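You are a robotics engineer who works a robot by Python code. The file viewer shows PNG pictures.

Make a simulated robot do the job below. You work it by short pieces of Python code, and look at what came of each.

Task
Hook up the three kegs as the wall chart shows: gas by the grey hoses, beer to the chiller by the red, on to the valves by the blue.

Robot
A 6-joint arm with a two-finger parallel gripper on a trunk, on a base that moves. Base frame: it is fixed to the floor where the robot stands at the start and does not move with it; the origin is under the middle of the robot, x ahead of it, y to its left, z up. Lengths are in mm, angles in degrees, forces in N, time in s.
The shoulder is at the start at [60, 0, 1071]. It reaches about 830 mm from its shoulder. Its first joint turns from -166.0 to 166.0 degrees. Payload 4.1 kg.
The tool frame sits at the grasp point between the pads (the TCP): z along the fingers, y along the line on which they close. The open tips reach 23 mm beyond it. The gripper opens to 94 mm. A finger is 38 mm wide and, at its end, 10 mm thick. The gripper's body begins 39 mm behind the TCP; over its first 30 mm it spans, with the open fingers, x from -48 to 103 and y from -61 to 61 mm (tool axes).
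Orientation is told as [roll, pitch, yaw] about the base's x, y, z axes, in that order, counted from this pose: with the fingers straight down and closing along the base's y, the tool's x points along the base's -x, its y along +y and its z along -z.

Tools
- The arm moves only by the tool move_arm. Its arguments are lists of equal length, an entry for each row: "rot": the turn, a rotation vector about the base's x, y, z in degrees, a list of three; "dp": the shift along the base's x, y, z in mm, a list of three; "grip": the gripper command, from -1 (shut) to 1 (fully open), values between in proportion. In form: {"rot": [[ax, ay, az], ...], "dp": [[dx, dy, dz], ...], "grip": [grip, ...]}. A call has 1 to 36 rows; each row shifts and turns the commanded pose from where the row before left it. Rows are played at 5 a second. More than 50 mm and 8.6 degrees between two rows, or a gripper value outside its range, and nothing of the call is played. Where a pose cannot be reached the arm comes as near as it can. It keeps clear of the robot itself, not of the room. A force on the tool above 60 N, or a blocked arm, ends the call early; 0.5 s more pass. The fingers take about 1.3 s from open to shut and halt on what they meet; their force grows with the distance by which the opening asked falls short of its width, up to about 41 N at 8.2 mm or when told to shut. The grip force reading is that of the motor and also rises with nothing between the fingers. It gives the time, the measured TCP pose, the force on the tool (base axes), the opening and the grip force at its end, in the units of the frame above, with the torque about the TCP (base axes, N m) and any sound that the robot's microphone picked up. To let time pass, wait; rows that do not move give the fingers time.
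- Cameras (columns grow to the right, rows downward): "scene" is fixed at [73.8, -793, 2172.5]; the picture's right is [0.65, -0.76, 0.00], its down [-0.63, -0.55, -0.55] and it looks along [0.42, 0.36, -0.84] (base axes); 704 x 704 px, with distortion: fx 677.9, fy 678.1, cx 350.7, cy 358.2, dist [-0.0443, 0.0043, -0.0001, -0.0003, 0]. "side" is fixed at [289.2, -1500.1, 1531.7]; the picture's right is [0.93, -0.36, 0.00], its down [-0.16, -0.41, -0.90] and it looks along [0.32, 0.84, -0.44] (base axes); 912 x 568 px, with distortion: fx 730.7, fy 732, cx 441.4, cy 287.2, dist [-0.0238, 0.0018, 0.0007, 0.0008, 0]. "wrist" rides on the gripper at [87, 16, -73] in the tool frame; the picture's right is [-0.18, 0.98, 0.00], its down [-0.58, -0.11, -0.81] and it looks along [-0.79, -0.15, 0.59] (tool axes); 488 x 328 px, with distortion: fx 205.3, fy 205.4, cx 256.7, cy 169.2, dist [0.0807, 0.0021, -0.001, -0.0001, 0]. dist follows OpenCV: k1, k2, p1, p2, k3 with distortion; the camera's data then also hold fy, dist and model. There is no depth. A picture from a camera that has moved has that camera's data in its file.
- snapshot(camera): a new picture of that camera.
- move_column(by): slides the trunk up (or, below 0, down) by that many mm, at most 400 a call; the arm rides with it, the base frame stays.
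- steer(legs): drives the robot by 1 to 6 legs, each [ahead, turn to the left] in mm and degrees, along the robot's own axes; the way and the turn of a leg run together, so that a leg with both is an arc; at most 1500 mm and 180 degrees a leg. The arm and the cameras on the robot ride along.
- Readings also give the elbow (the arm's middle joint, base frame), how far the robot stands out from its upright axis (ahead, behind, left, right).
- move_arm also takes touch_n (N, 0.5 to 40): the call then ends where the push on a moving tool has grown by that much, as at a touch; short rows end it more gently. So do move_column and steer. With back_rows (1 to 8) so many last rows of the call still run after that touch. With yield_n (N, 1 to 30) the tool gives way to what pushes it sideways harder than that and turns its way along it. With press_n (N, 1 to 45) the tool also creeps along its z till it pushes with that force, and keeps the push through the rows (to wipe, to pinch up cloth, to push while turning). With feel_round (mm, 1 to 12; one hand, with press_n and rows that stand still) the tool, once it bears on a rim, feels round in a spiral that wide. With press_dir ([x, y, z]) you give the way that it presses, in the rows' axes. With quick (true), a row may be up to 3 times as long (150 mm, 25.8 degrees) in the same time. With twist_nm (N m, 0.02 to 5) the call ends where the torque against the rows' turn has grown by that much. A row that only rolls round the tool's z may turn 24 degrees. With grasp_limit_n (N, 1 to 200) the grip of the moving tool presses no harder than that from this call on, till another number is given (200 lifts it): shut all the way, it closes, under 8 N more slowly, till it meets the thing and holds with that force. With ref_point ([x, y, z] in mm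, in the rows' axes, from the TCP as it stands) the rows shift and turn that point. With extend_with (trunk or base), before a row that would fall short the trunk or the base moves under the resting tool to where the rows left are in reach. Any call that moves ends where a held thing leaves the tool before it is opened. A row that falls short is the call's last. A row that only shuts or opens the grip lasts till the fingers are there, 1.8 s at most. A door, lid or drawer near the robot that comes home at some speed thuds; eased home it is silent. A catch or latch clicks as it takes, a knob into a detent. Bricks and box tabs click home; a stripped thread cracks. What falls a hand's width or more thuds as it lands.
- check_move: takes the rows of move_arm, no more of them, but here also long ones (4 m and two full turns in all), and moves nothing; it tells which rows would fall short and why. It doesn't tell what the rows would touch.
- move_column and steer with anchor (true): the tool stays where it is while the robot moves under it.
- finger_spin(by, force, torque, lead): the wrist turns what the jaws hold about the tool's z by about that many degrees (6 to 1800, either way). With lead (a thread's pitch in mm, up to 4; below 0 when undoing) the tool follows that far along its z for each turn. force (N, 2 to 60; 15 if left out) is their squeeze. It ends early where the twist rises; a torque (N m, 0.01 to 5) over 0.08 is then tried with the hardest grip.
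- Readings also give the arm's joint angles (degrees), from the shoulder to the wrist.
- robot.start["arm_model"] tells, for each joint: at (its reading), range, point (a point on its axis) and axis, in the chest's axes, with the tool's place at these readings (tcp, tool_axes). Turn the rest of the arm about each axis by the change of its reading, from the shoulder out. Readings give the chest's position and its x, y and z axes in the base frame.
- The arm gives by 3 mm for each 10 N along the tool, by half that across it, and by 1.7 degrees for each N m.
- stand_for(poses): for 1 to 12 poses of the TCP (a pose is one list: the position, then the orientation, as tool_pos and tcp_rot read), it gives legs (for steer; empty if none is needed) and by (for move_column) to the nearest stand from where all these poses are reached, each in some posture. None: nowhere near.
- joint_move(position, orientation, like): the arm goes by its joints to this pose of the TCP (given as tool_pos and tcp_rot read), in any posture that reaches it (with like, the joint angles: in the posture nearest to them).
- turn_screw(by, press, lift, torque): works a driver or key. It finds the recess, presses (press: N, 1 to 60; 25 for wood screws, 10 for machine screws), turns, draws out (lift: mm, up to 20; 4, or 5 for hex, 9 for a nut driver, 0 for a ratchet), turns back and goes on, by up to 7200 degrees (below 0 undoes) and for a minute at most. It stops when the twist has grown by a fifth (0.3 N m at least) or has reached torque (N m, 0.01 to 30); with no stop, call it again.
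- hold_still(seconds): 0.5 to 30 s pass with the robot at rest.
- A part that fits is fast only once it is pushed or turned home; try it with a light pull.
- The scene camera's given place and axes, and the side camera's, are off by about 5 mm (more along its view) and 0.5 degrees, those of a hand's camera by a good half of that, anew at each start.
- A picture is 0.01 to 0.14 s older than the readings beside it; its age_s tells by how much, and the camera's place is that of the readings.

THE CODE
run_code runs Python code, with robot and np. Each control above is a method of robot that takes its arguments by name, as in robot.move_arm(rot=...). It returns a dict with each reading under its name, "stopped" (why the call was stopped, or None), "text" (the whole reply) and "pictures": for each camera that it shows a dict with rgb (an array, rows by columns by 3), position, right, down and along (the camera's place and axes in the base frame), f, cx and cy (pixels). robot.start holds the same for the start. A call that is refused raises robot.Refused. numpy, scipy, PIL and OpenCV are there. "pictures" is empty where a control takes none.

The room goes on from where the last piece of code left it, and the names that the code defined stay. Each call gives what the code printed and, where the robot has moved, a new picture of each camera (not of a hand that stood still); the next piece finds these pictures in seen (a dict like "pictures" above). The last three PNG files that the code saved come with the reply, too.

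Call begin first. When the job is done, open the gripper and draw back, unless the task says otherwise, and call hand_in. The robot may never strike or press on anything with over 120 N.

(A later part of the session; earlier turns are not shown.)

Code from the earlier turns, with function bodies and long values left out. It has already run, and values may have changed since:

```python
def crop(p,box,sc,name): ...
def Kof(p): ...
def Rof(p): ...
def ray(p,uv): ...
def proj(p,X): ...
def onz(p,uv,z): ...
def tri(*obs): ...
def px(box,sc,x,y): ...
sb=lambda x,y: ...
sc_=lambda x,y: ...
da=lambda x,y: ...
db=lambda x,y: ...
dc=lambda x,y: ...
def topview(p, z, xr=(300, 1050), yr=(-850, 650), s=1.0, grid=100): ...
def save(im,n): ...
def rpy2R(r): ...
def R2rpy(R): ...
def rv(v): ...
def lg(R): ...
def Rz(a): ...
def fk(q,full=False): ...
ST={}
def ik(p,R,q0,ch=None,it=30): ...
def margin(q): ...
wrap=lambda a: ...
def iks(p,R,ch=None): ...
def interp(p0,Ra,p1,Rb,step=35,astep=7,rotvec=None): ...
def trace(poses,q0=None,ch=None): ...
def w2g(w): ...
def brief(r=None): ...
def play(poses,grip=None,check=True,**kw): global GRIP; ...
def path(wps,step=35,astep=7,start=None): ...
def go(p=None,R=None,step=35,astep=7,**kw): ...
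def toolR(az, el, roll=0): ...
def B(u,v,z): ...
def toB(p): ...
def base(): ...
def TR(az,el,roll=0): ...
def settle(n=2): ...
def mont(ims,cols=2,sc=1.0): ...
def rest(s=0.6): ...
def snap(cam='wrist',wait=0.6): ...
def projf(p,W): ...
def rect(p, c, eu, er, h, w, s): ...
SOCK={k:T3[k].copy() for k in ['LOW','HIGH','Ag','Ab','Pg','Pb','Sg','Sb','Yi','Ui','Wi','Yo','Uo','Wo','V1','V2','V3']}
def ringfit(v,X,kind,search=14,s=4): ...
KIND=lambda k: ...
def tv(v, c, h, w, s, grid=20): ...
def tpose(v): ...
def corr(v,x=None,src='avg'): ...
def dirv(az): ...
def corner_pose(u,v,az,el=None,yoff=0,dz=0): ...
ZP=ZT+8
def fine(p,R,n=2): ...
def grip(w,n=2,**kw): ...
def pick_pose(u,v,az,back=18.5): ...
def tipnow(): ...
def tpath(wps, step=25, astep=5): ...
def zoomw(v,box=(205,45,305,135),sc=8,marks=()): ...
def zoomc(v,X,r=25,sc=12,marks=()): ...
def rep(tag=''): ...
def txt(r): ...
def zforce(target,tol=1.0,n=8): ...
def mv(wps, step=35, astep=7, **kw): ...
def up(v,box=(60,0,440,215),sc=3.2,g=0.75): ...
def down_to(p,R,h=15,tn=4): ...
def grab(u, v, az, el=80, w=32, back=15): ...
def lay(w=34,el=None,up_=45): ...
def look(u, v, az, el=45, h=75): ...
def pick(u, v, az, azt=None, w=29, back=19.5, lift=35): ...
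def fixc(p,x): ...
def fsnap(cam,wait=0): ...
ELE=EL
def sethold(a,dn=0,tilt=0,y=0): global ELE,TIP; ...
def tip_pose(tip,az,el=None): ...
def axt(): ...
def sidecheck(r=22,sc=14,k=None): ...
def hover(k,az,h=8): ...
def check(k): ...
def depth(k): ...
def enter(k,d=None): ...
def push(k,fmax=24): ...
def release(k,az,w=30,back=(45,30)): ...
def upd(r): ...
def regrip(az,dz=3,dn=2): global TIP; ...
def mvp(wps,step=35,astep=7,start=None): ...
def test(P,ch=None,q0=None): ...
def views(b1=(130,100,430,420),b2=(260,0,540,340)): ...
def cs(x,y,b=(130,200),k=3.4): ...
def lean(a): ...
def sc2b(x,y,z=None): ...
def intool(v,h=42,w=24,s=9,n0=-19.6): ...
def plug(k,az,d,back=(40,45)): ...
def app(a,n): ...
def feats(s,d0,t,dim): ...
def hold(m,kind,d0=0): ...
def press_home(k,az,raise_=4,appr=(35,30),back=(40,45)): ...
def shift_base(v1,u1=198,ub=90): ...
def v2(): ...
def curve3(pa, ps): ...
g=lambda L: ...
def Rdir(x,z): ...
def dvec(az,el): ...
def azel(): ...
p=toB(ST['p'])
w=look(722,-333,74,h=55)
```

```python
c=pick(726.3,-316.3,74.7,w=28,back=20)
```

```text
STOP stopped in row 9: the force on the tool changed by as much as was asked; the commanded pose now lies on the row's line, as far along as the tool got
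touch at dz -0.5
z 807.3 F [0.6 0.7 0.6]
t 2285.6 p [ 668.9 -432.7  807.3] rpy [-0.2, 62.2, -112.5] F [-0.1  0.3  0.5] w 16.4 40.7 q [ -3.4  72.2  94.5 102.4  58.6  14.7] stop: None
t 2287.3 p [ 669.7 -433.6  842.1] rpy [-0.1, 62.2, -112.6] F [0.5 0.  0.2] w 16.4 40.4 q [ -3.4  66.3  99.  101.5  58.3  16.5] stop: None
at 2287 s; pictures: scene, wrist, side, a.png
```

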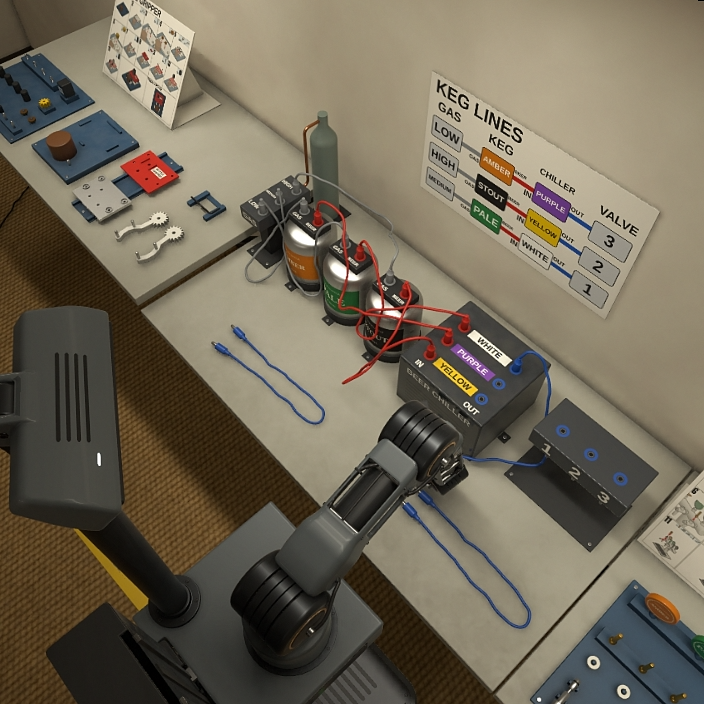

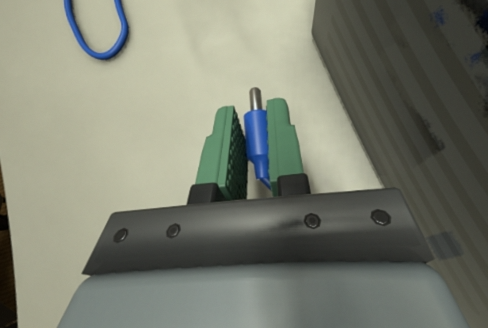

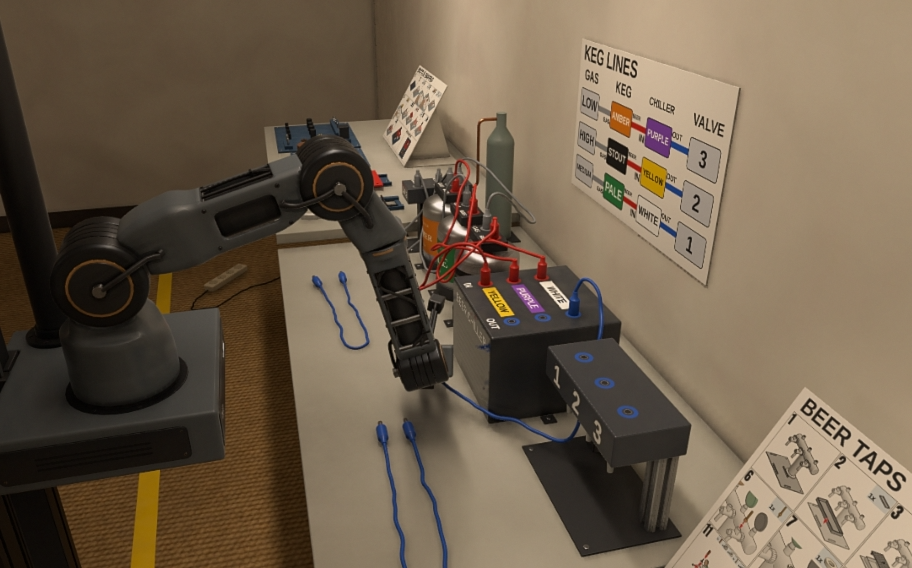

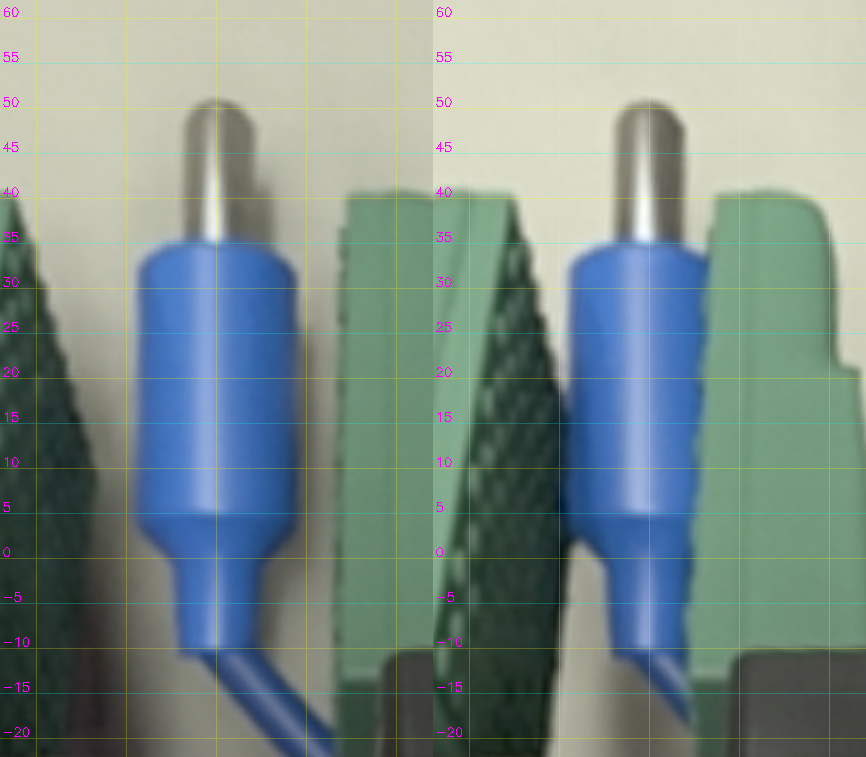

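```python
hold([50.7,35.1,4.7,-10.8],'b',d0=0);print(ELE)
P=tpath([((705,-340,890),80,38),((680,-480,990),130,70),((730,-600,1050),178,100),((860,-606,1030),180,90+ELE)])
play(P,touch_n=5);brief();v=snap();save(mont([intool(c),intool(v)],2),'a.png')
```

```text
s,d0,tilt [ 2.9 -0.   0.1] tip a,dn 50.1 0.0 res [ 0.3 -0.6  0.6 -0.3 -0. ]
28.06401697625273
t 2307.5 p [ 758.2 -704.7 1078.7] rpy [-0.1, -28.2, -7.1] F [ 0.1 -0.2  0.5] w 16.4 40.6 q [  9.5  33.7  89.4   8.   29.3 -14.6] stop: None
at 2308 s; pictures: scene, wrist, side, a.png
```

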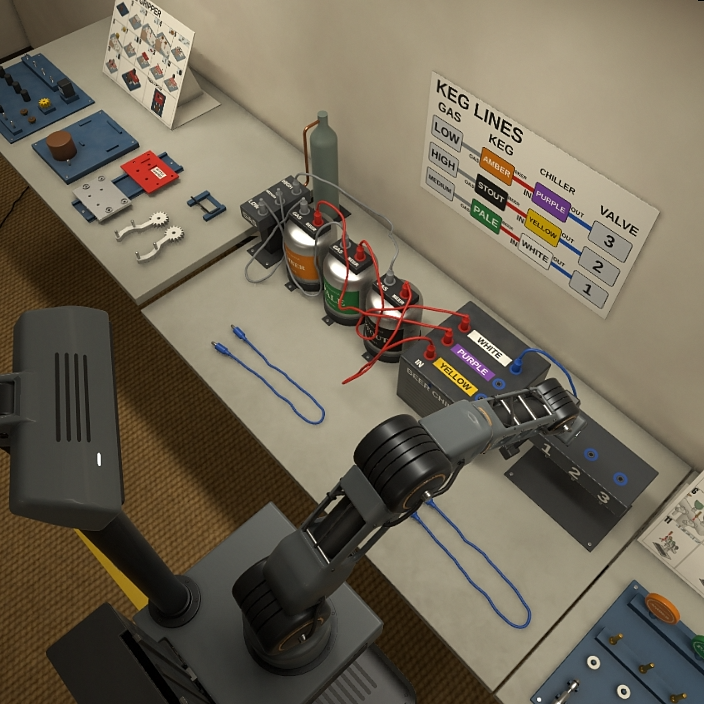

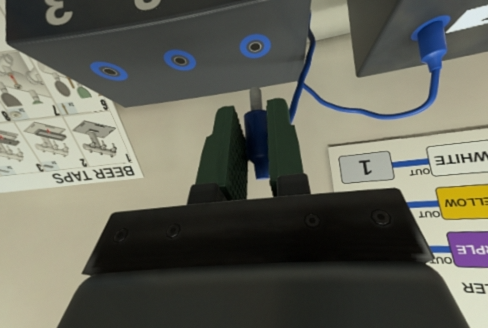

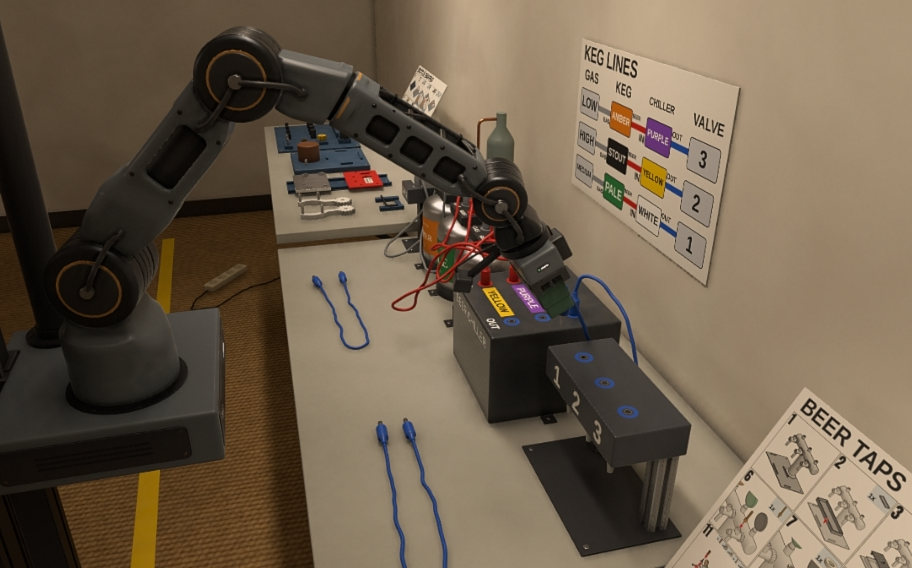

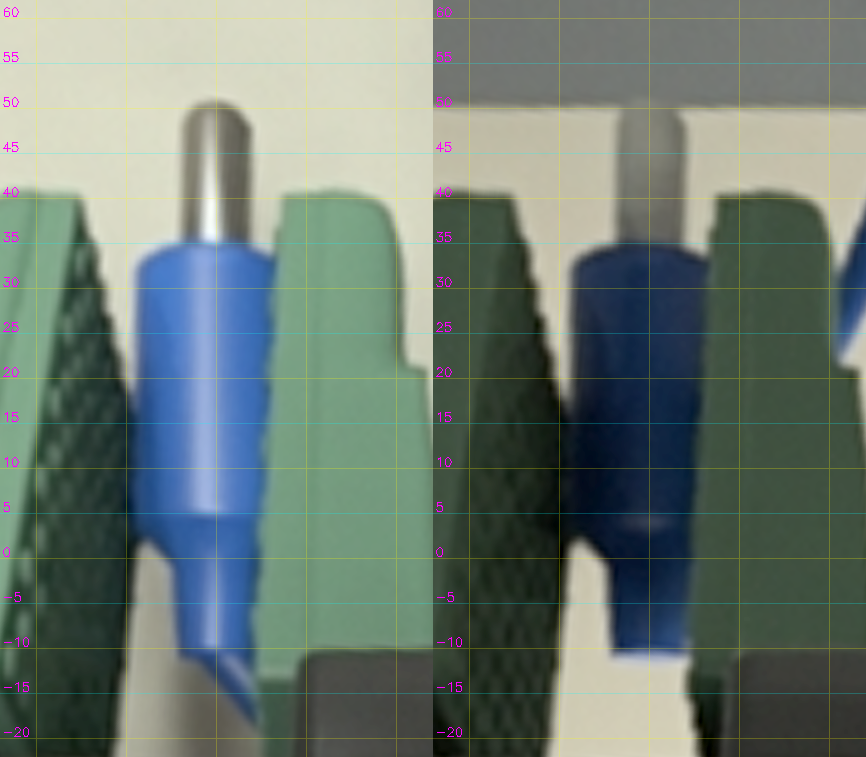

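```python
d=hover('V1',180)
```

```text
tip [ 895.8 -605.6  977.7] ring [ 898.1 -606.3  970. ] fit 0.89 0.06 [13.6  7.8] ring-tip [ 2.2 -0.7 -7.7] F [ 0.1 -0.2 -0.2]
at 2314 s; pictures: scene, wrist, side, a.png
```

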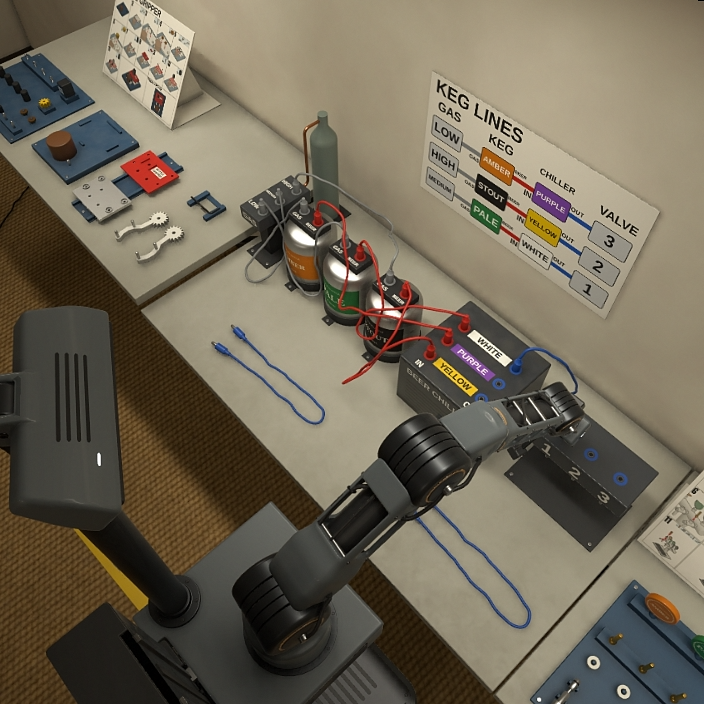

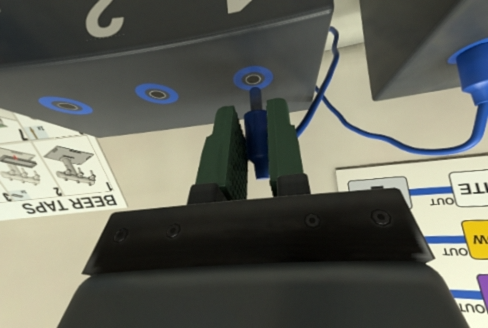

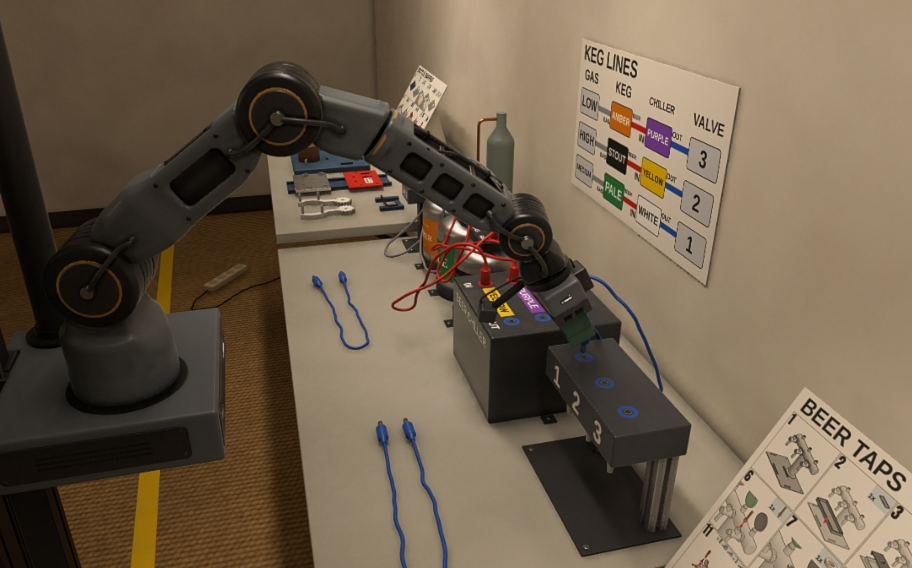

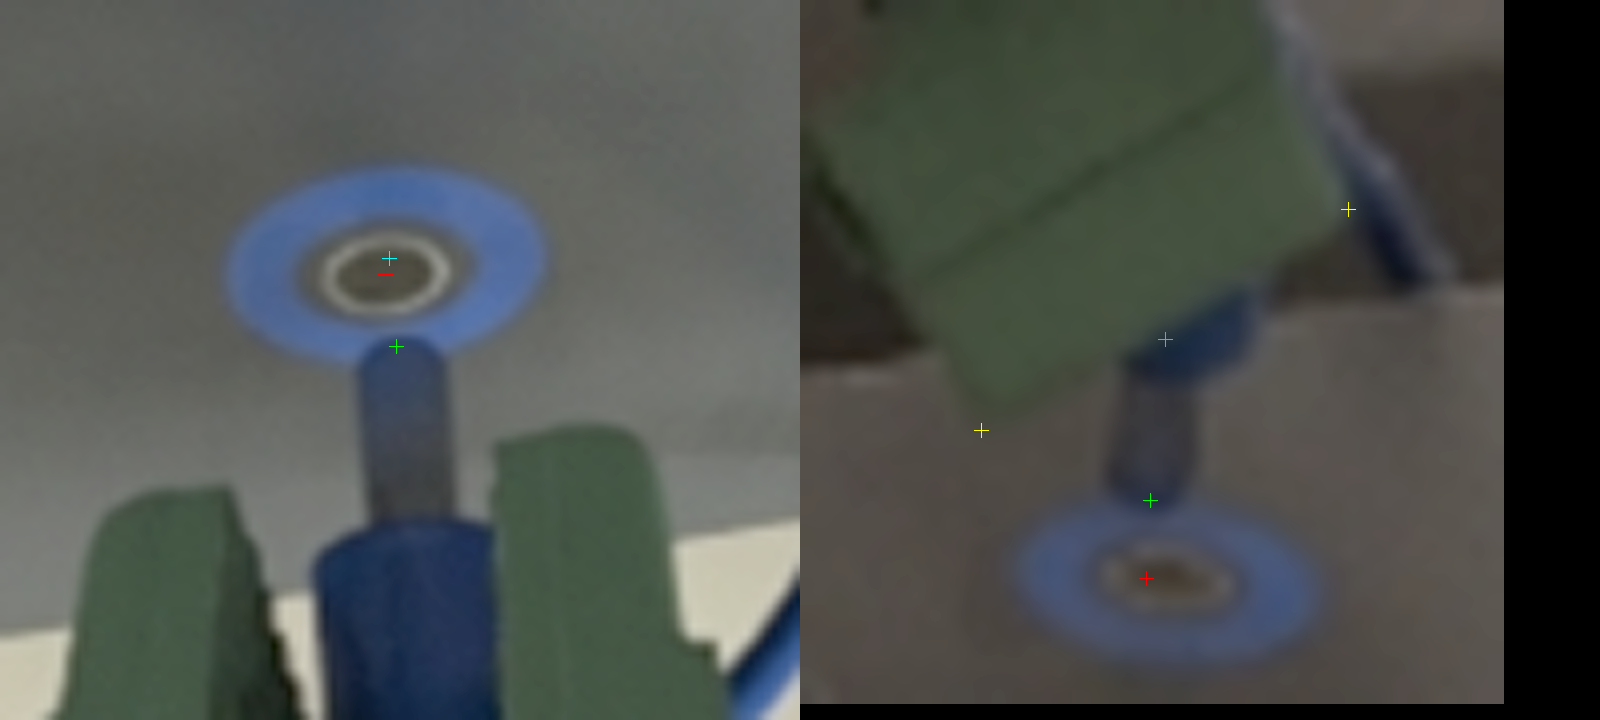

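```python
SOCK['V1']=B(898,-606.3,970)
h=plug('V1',180,B(2.2,-1.1,0));print(h)
```

```text
entered 5.2 tip [ 897.4 -607.5  964.8] F [-0.2 -1.   0.4] T [-0.05, -0.03, 0.02] w 16.4  {}
  d 4.2 F [0.1 0.4 3. ]   d 6.9 F [-0.5 -0.2  3.3]   d 10.5 F [-0.6 -0.1  3.6]   d 11.5 F [ 0.  -0.3  4. ]   d 11.8 F [-0.8  0.6  6.5]   d 13.3 F [-0.3 -0.1  9.2]   d 13.7 F [-0.6  0.5  9.3]   d 14.1 F [-1.1  1.  11.4] [heard snap ]   d 16.0 F [0.9 0.6 9.2] snap
pushed 18.4 heard True tip [ 897.8 -605.3  951.6] F [-1.9  0.9 15.2] T [-0.01, -0.11, 0.03] w 16.4  {}
pull 19.1 tip [ 897.5 -606.3  950.9] F [-3.7  1.5 -6.2] T [0.01, 0.22, 0.0] w 16.4  {}
clear tip [ 857.1 -607.7  994.9] F [-0.3 -0.3 -0.2] T [0.01, 0.0, -0.01] w 30.5  {}
True
at 2333 s; pictures: scene, wrist, side, b.png
```

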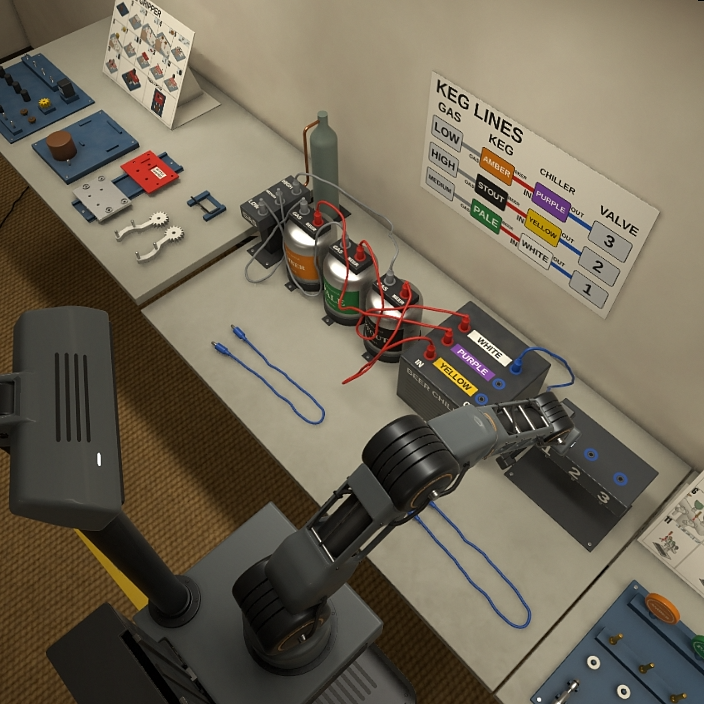

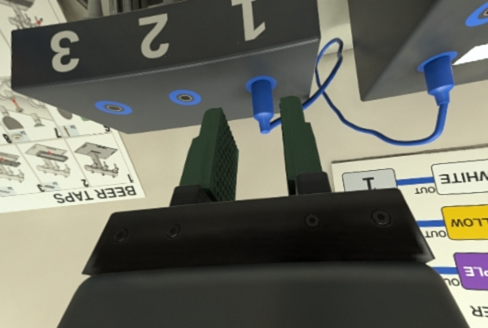

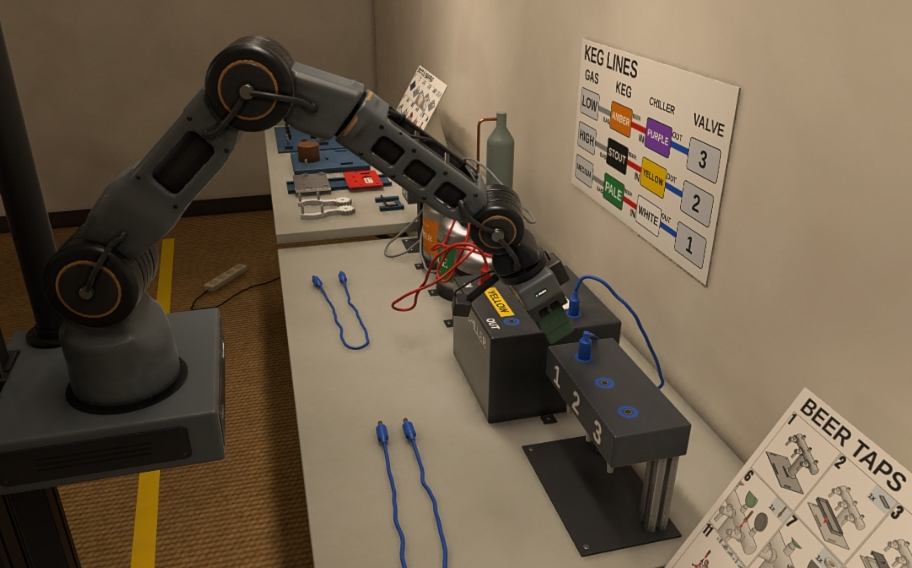

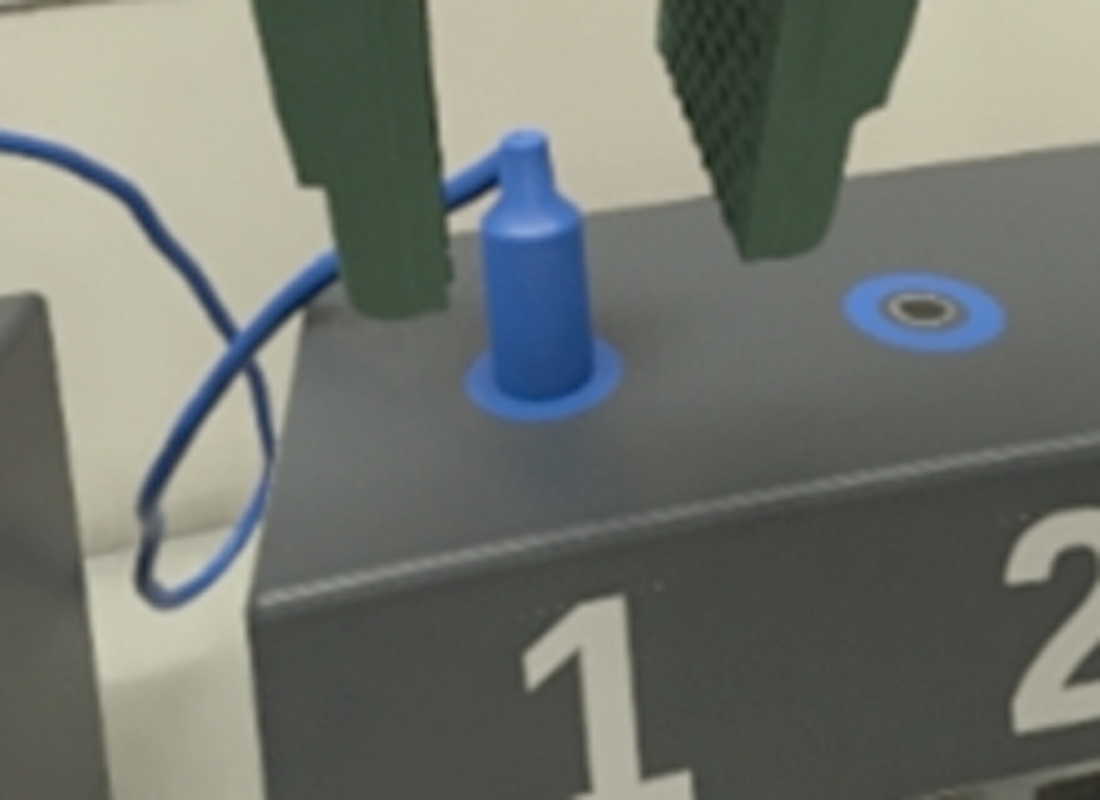

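```python
p=toB(ST['p'])
mv([(p+[-50,0,30],180,115),(np.array([680,-580,1040]),150,90),(np.array([650,-520,920]),95,60)],grip=w2g(40),touch_n=6)
w=look(650,-480,90,h=55);brief()
```

```text
t 2347.8 p [ 585.  -569.5  862.5] rpy [-0.1, 45.2, -97.4] F [-0.6  0.1 -0.2] w 93.1 0.0 q [ 13.8  54.3 109.5  63.4  50.7  20.6] stop: None
at 2348 s; pictures: scene, wrist, side, a.png
```

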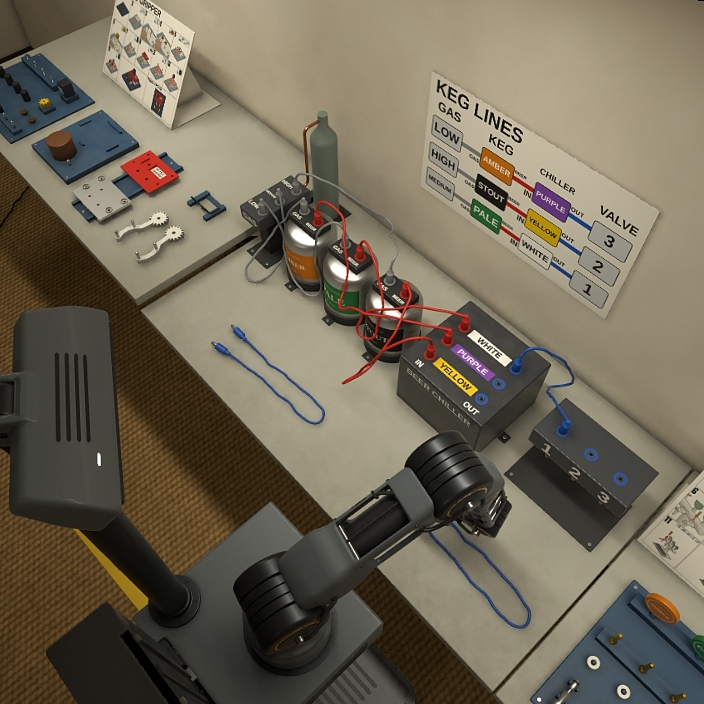

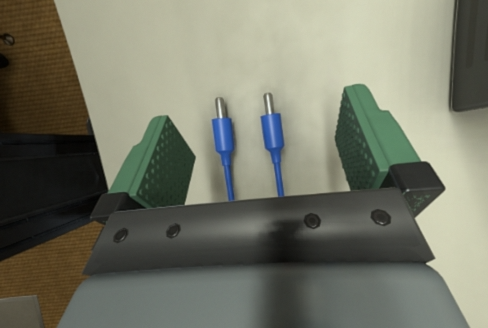

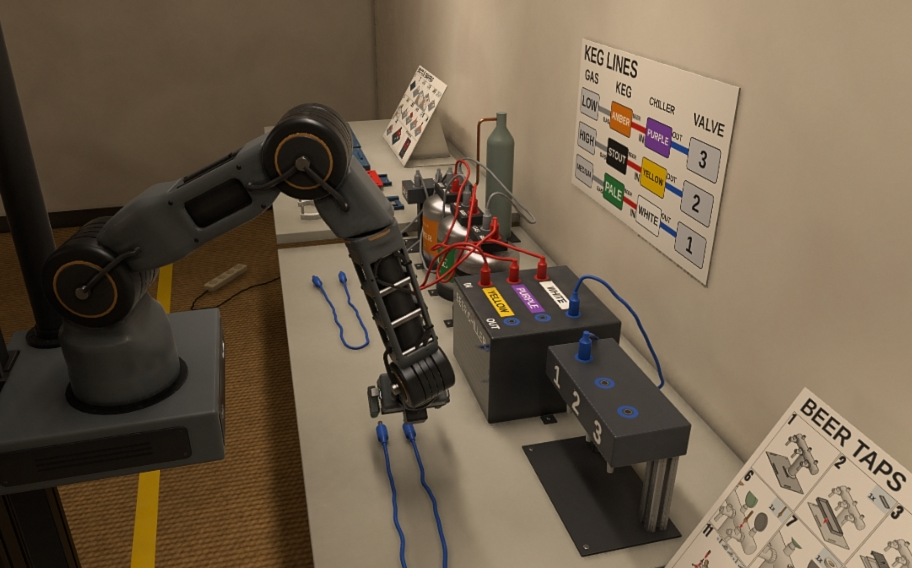

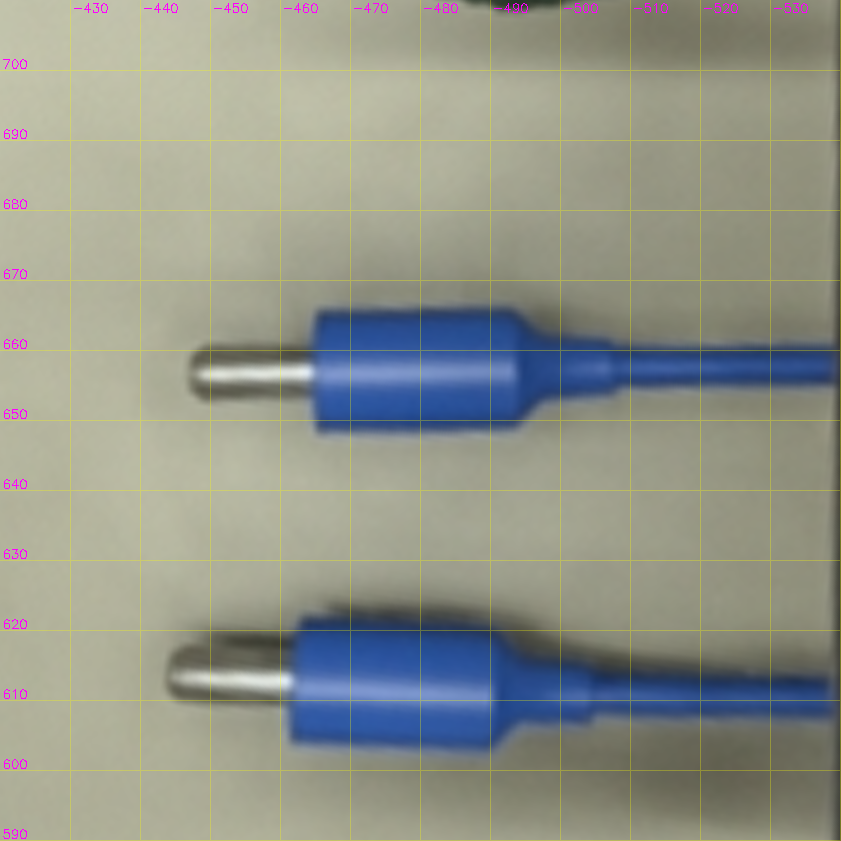

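```python
c=pick(657,-465.2,90.8,w=28,back=20)
```

```text
z 807.9 F [ 0.4 -0.7 -0.5]
t 2355.9 p [ 591.  -573.7  807.9] rpy [0.0, 61.9, -96.5] F [-0.2  0.5  0.2] w 16.4 40.8 q [17.9 72.  95.  66.6 66.5 13.6] stop: None
t 2357.9 p [ 590.7 -573.9  842.2] rpy [0.0, 61.9, -96.5] F [-0.1 -0.1  0. ] w 16.4 41.3 q [17.9 66.  99.4 66.  67.1 15.1] stop: None
at 2358 s; pictures: scene, wrist, side, a.png
```

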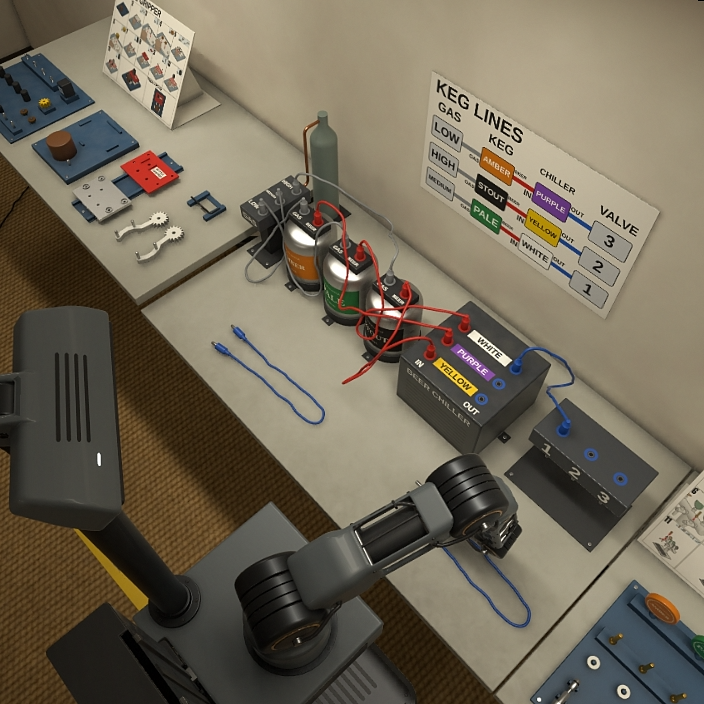

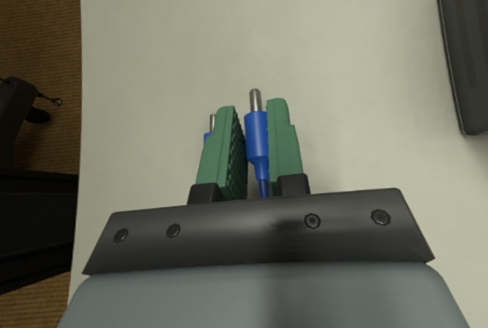

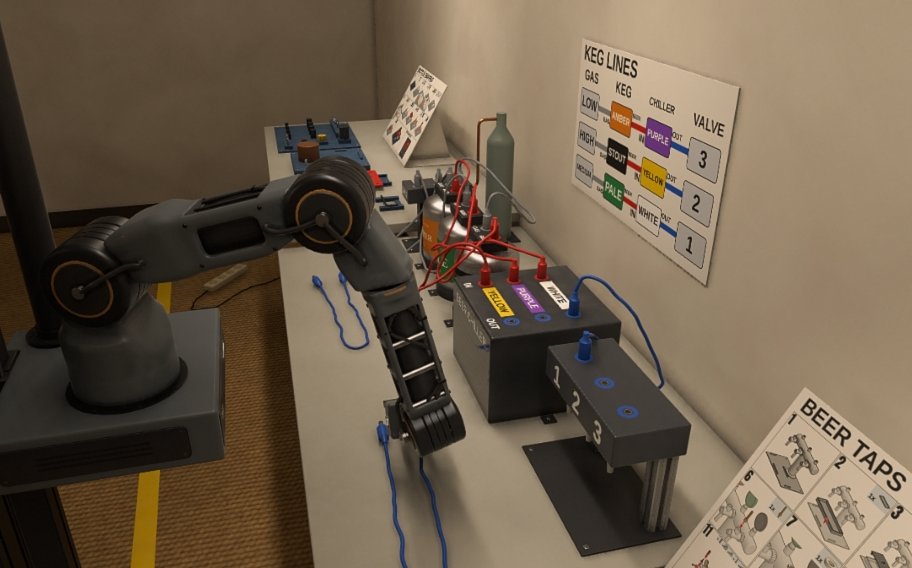

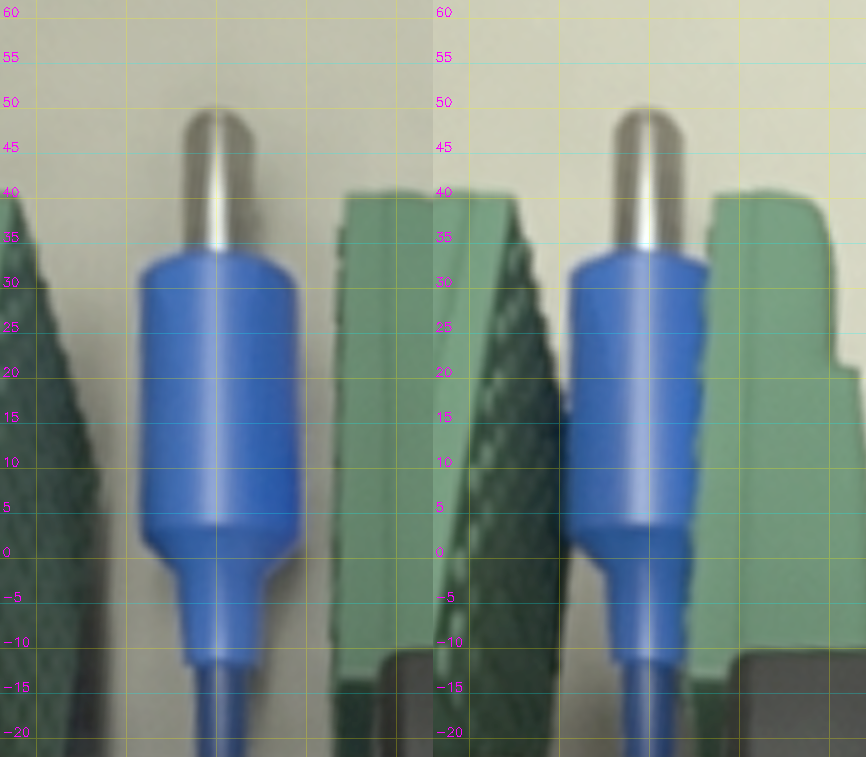

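```python
hold([50.1,34.3,3.6,-11.7],'b',d0=-0.3);print(ELE)
P=tpath([((665,-480,900),95,40),((690,-500,1000),135,70),((750,-450,1040),178,100),((860,-441,1010),180,90+ELE)])
play(P,touch_n=5);brief()
SOCK['Uo']=B(897.7,-442,949.6)
d=hover('Uo',180);v=snap();save(mont([intool(c),intool(v)],2),'b.png')
```

```text
s,d0,tilt [ 2.1 -0.2  0.9] tip a,dn 49.3 0.6 res [ 0.4 -1.   0.8 -0.2  0.2]
28.92518574567978
t 2374.6 p [ 779.8 -542.2 1059. ] rpy [0.1, -28.6, -7.2] F [ 0.5  0.2 -0.6] w 16.4 40.5 q [ -9.1  35.7  89.9 -10.6  26.6  18.4] stop: None
tip [ 896.9 -443.1  957.8] ring [ 897.9 -440.9  949.6] fit 0.88 0.06 [13.6  7.9] ring-tip [ 1.   2.3 -8.2] F [-1.2 -0.1 -0.3]
at 2381 s; pictures: scene, wrist, side, a.png, b.png
```

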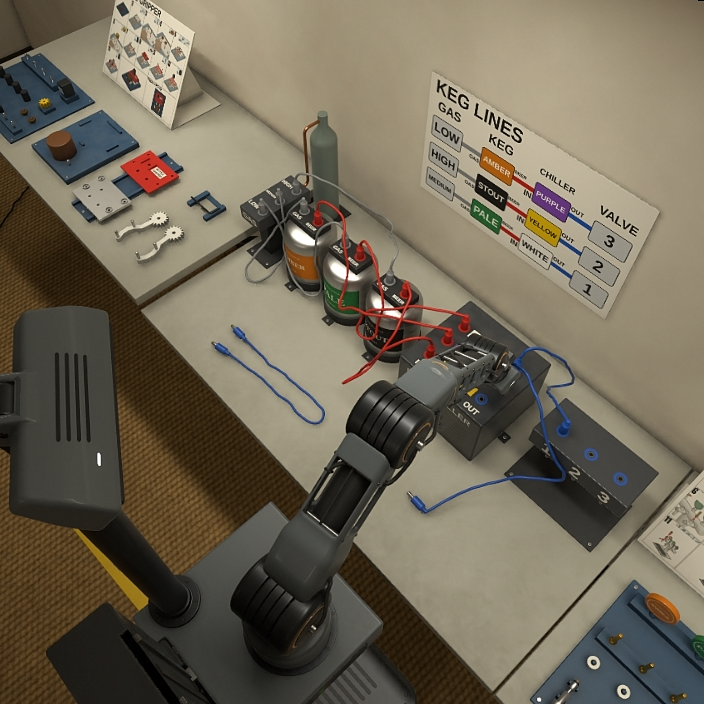

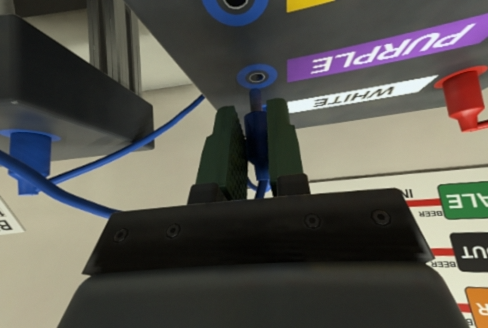

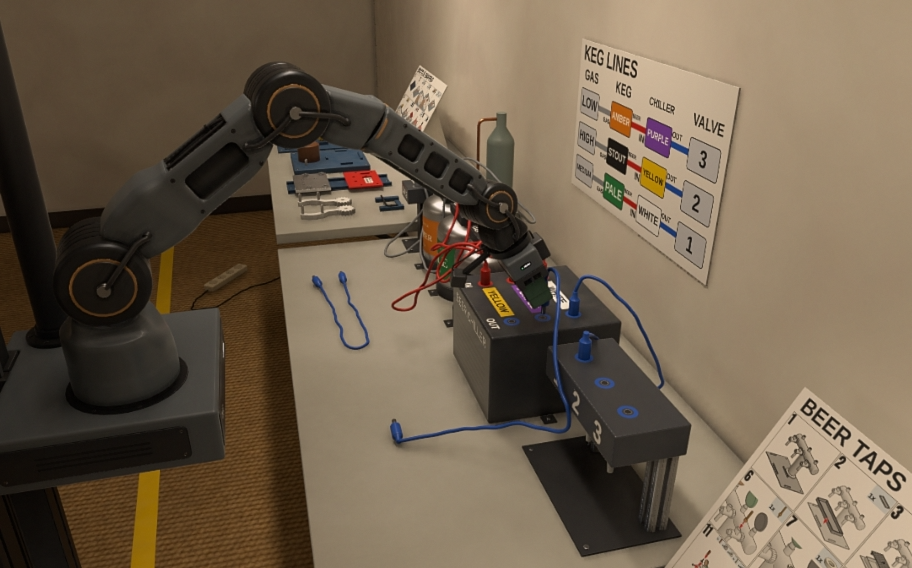

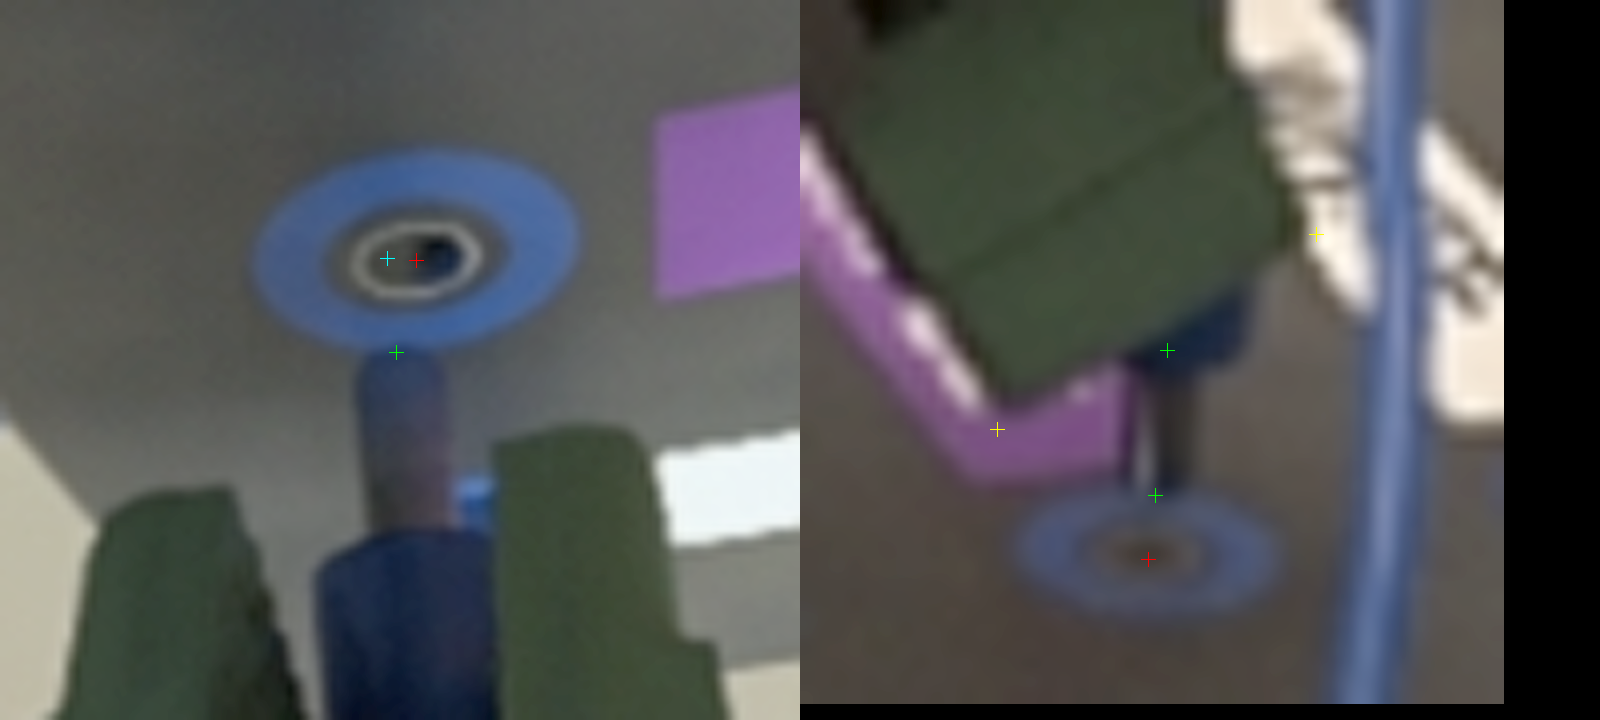

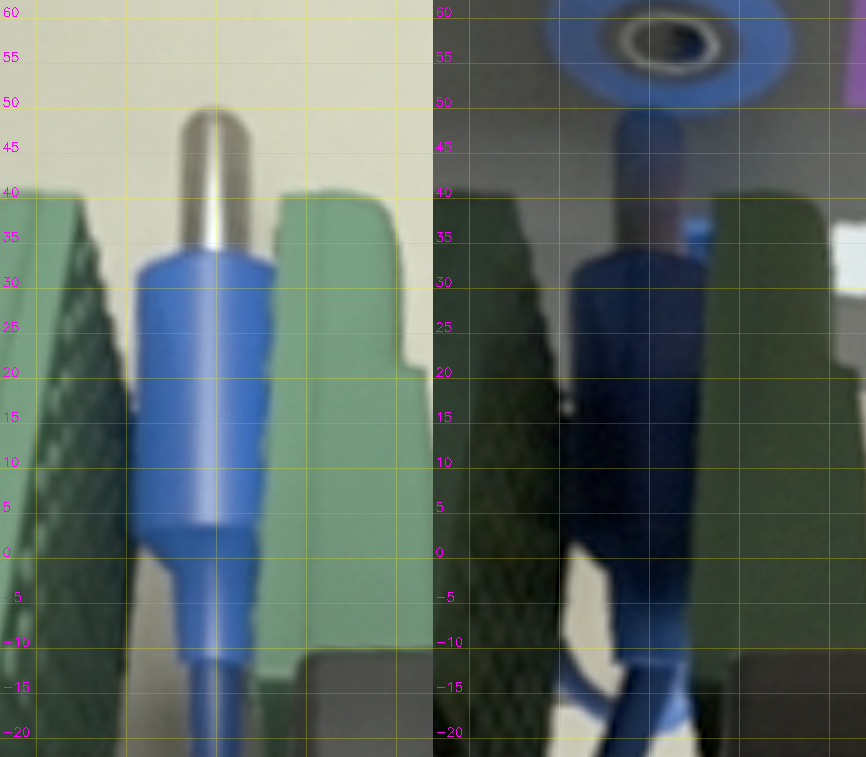

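```python
SOCK['Uo']=B(897.8,-441,949.6)
h=plug('Uo',180,B(0.7,1.8,0));print(h)
```

```text
entered 4.6 tip [ 898.9 -441.7  945. ] F [-0.5  0.6  0.8] T [0.0, -0.06, -0.02] w 16.3  {}
  d 6.5 F [-0.6 -0.1  3.6]   d 7.0 F [-1.2  1.   3.2]   d 9.4 F [-2.9  0.1  3.2]   d 12.5 F [-3.1  1.2  3.1]   d 12.0 F [-2.2 -1.4  6.4]   d 13.4 F [-3.1  1.3  8.6]   d 13.8 F [-2.2  0.8 10.1]   d 13.8 F [-2.4 -0.6 11.7]   d 14.3 F [-3.1  0.5 13.3] [heard snap ]   d 17.3 F [-0.9 -0.1  8.4] snap
pushed 17.6 heard True tip [ 898.8 -441.5  932. ] F [-1.8 -0.9 15.7] T [-0.07, -0.07, -0.04] w 16.4  {}
pull 17.4 tip [ 898.1 -441.5  932.2] F [-2.1 -1.3 -4.7] T [0.0, 0.19, -0.05] w 16.4  {}
clear tip [ 858.1 -441.8  976.2] F [-0.6  0.1  0.9] T [0.01, -0.01, 0.01] w 30.5  {}
True
at 2404 s; pictures: scene, wrist, side, b.png
```

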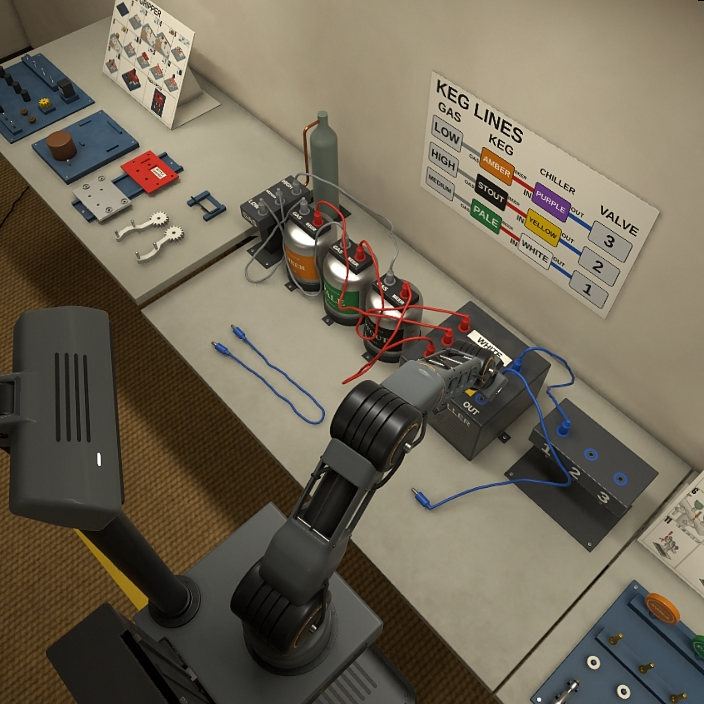

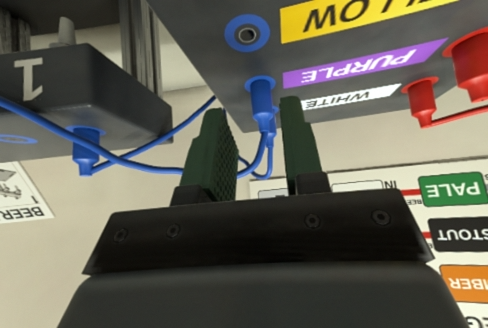

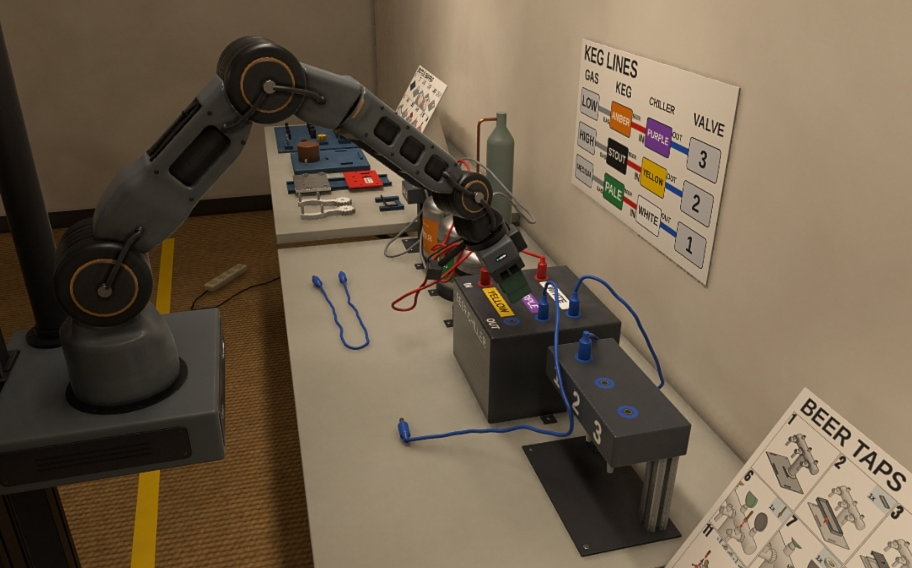

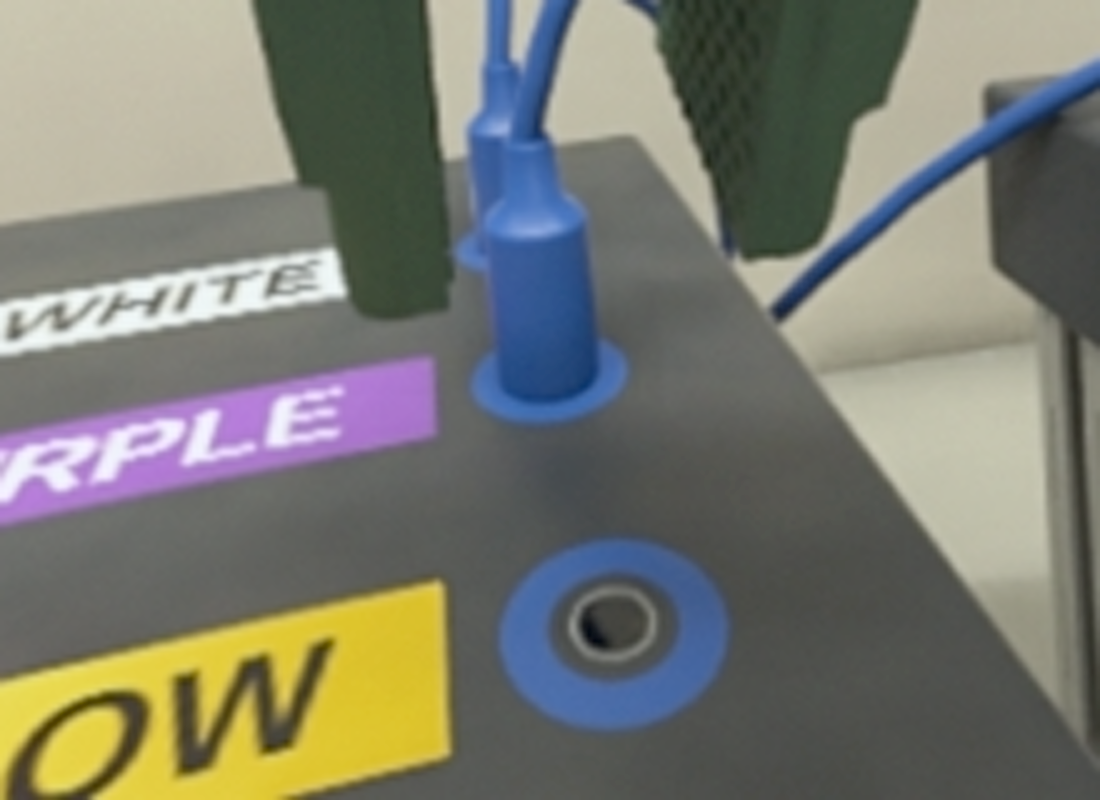

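```python
press_home('Uo',180)
p=toB(ST['p'])
mv([(p+[-50,0,30],180,115),(np.array([680,-480,1040]),150,90),(np.array([640,-500,920]),95,60)],grip=w2g(40),touch_n=6)
print(sc2b(420,497),sc2b(412,489),sc2b(430,507))
w=look(650,-478,92,h=55);brief()
```

```text
held tip [ 897.6 -440.2  933.5] F [ 1.  -0.5  0.5] T [0.01, -0.06, -0.01] w 16.4  {}
  d 16.2 F 4.2  d 16.1 F 7.3  d 16.1 F 10.0  d 16.2 F 10.9  d 16.2 F 13.7  d 16.3 F 17.4  d 16.3 F 18.5
moved 0.1
[ 650.4 -470.5  787.3] [ 650.7 -445.8  787.3] [ 650.1 -501.1  787.3]
t 2436.9 p [ 585.4 -571.1  864.3] rpy [0.3, 45.3, -95.3] F [-0.3 -0.1  0.6] w 94.1 0.0 q [ 13.8  54.3 108.8  61.5  51.4  20.8] stop: None
at 2437 s; pictures: scene, wrist, side, b.png, a.png
```

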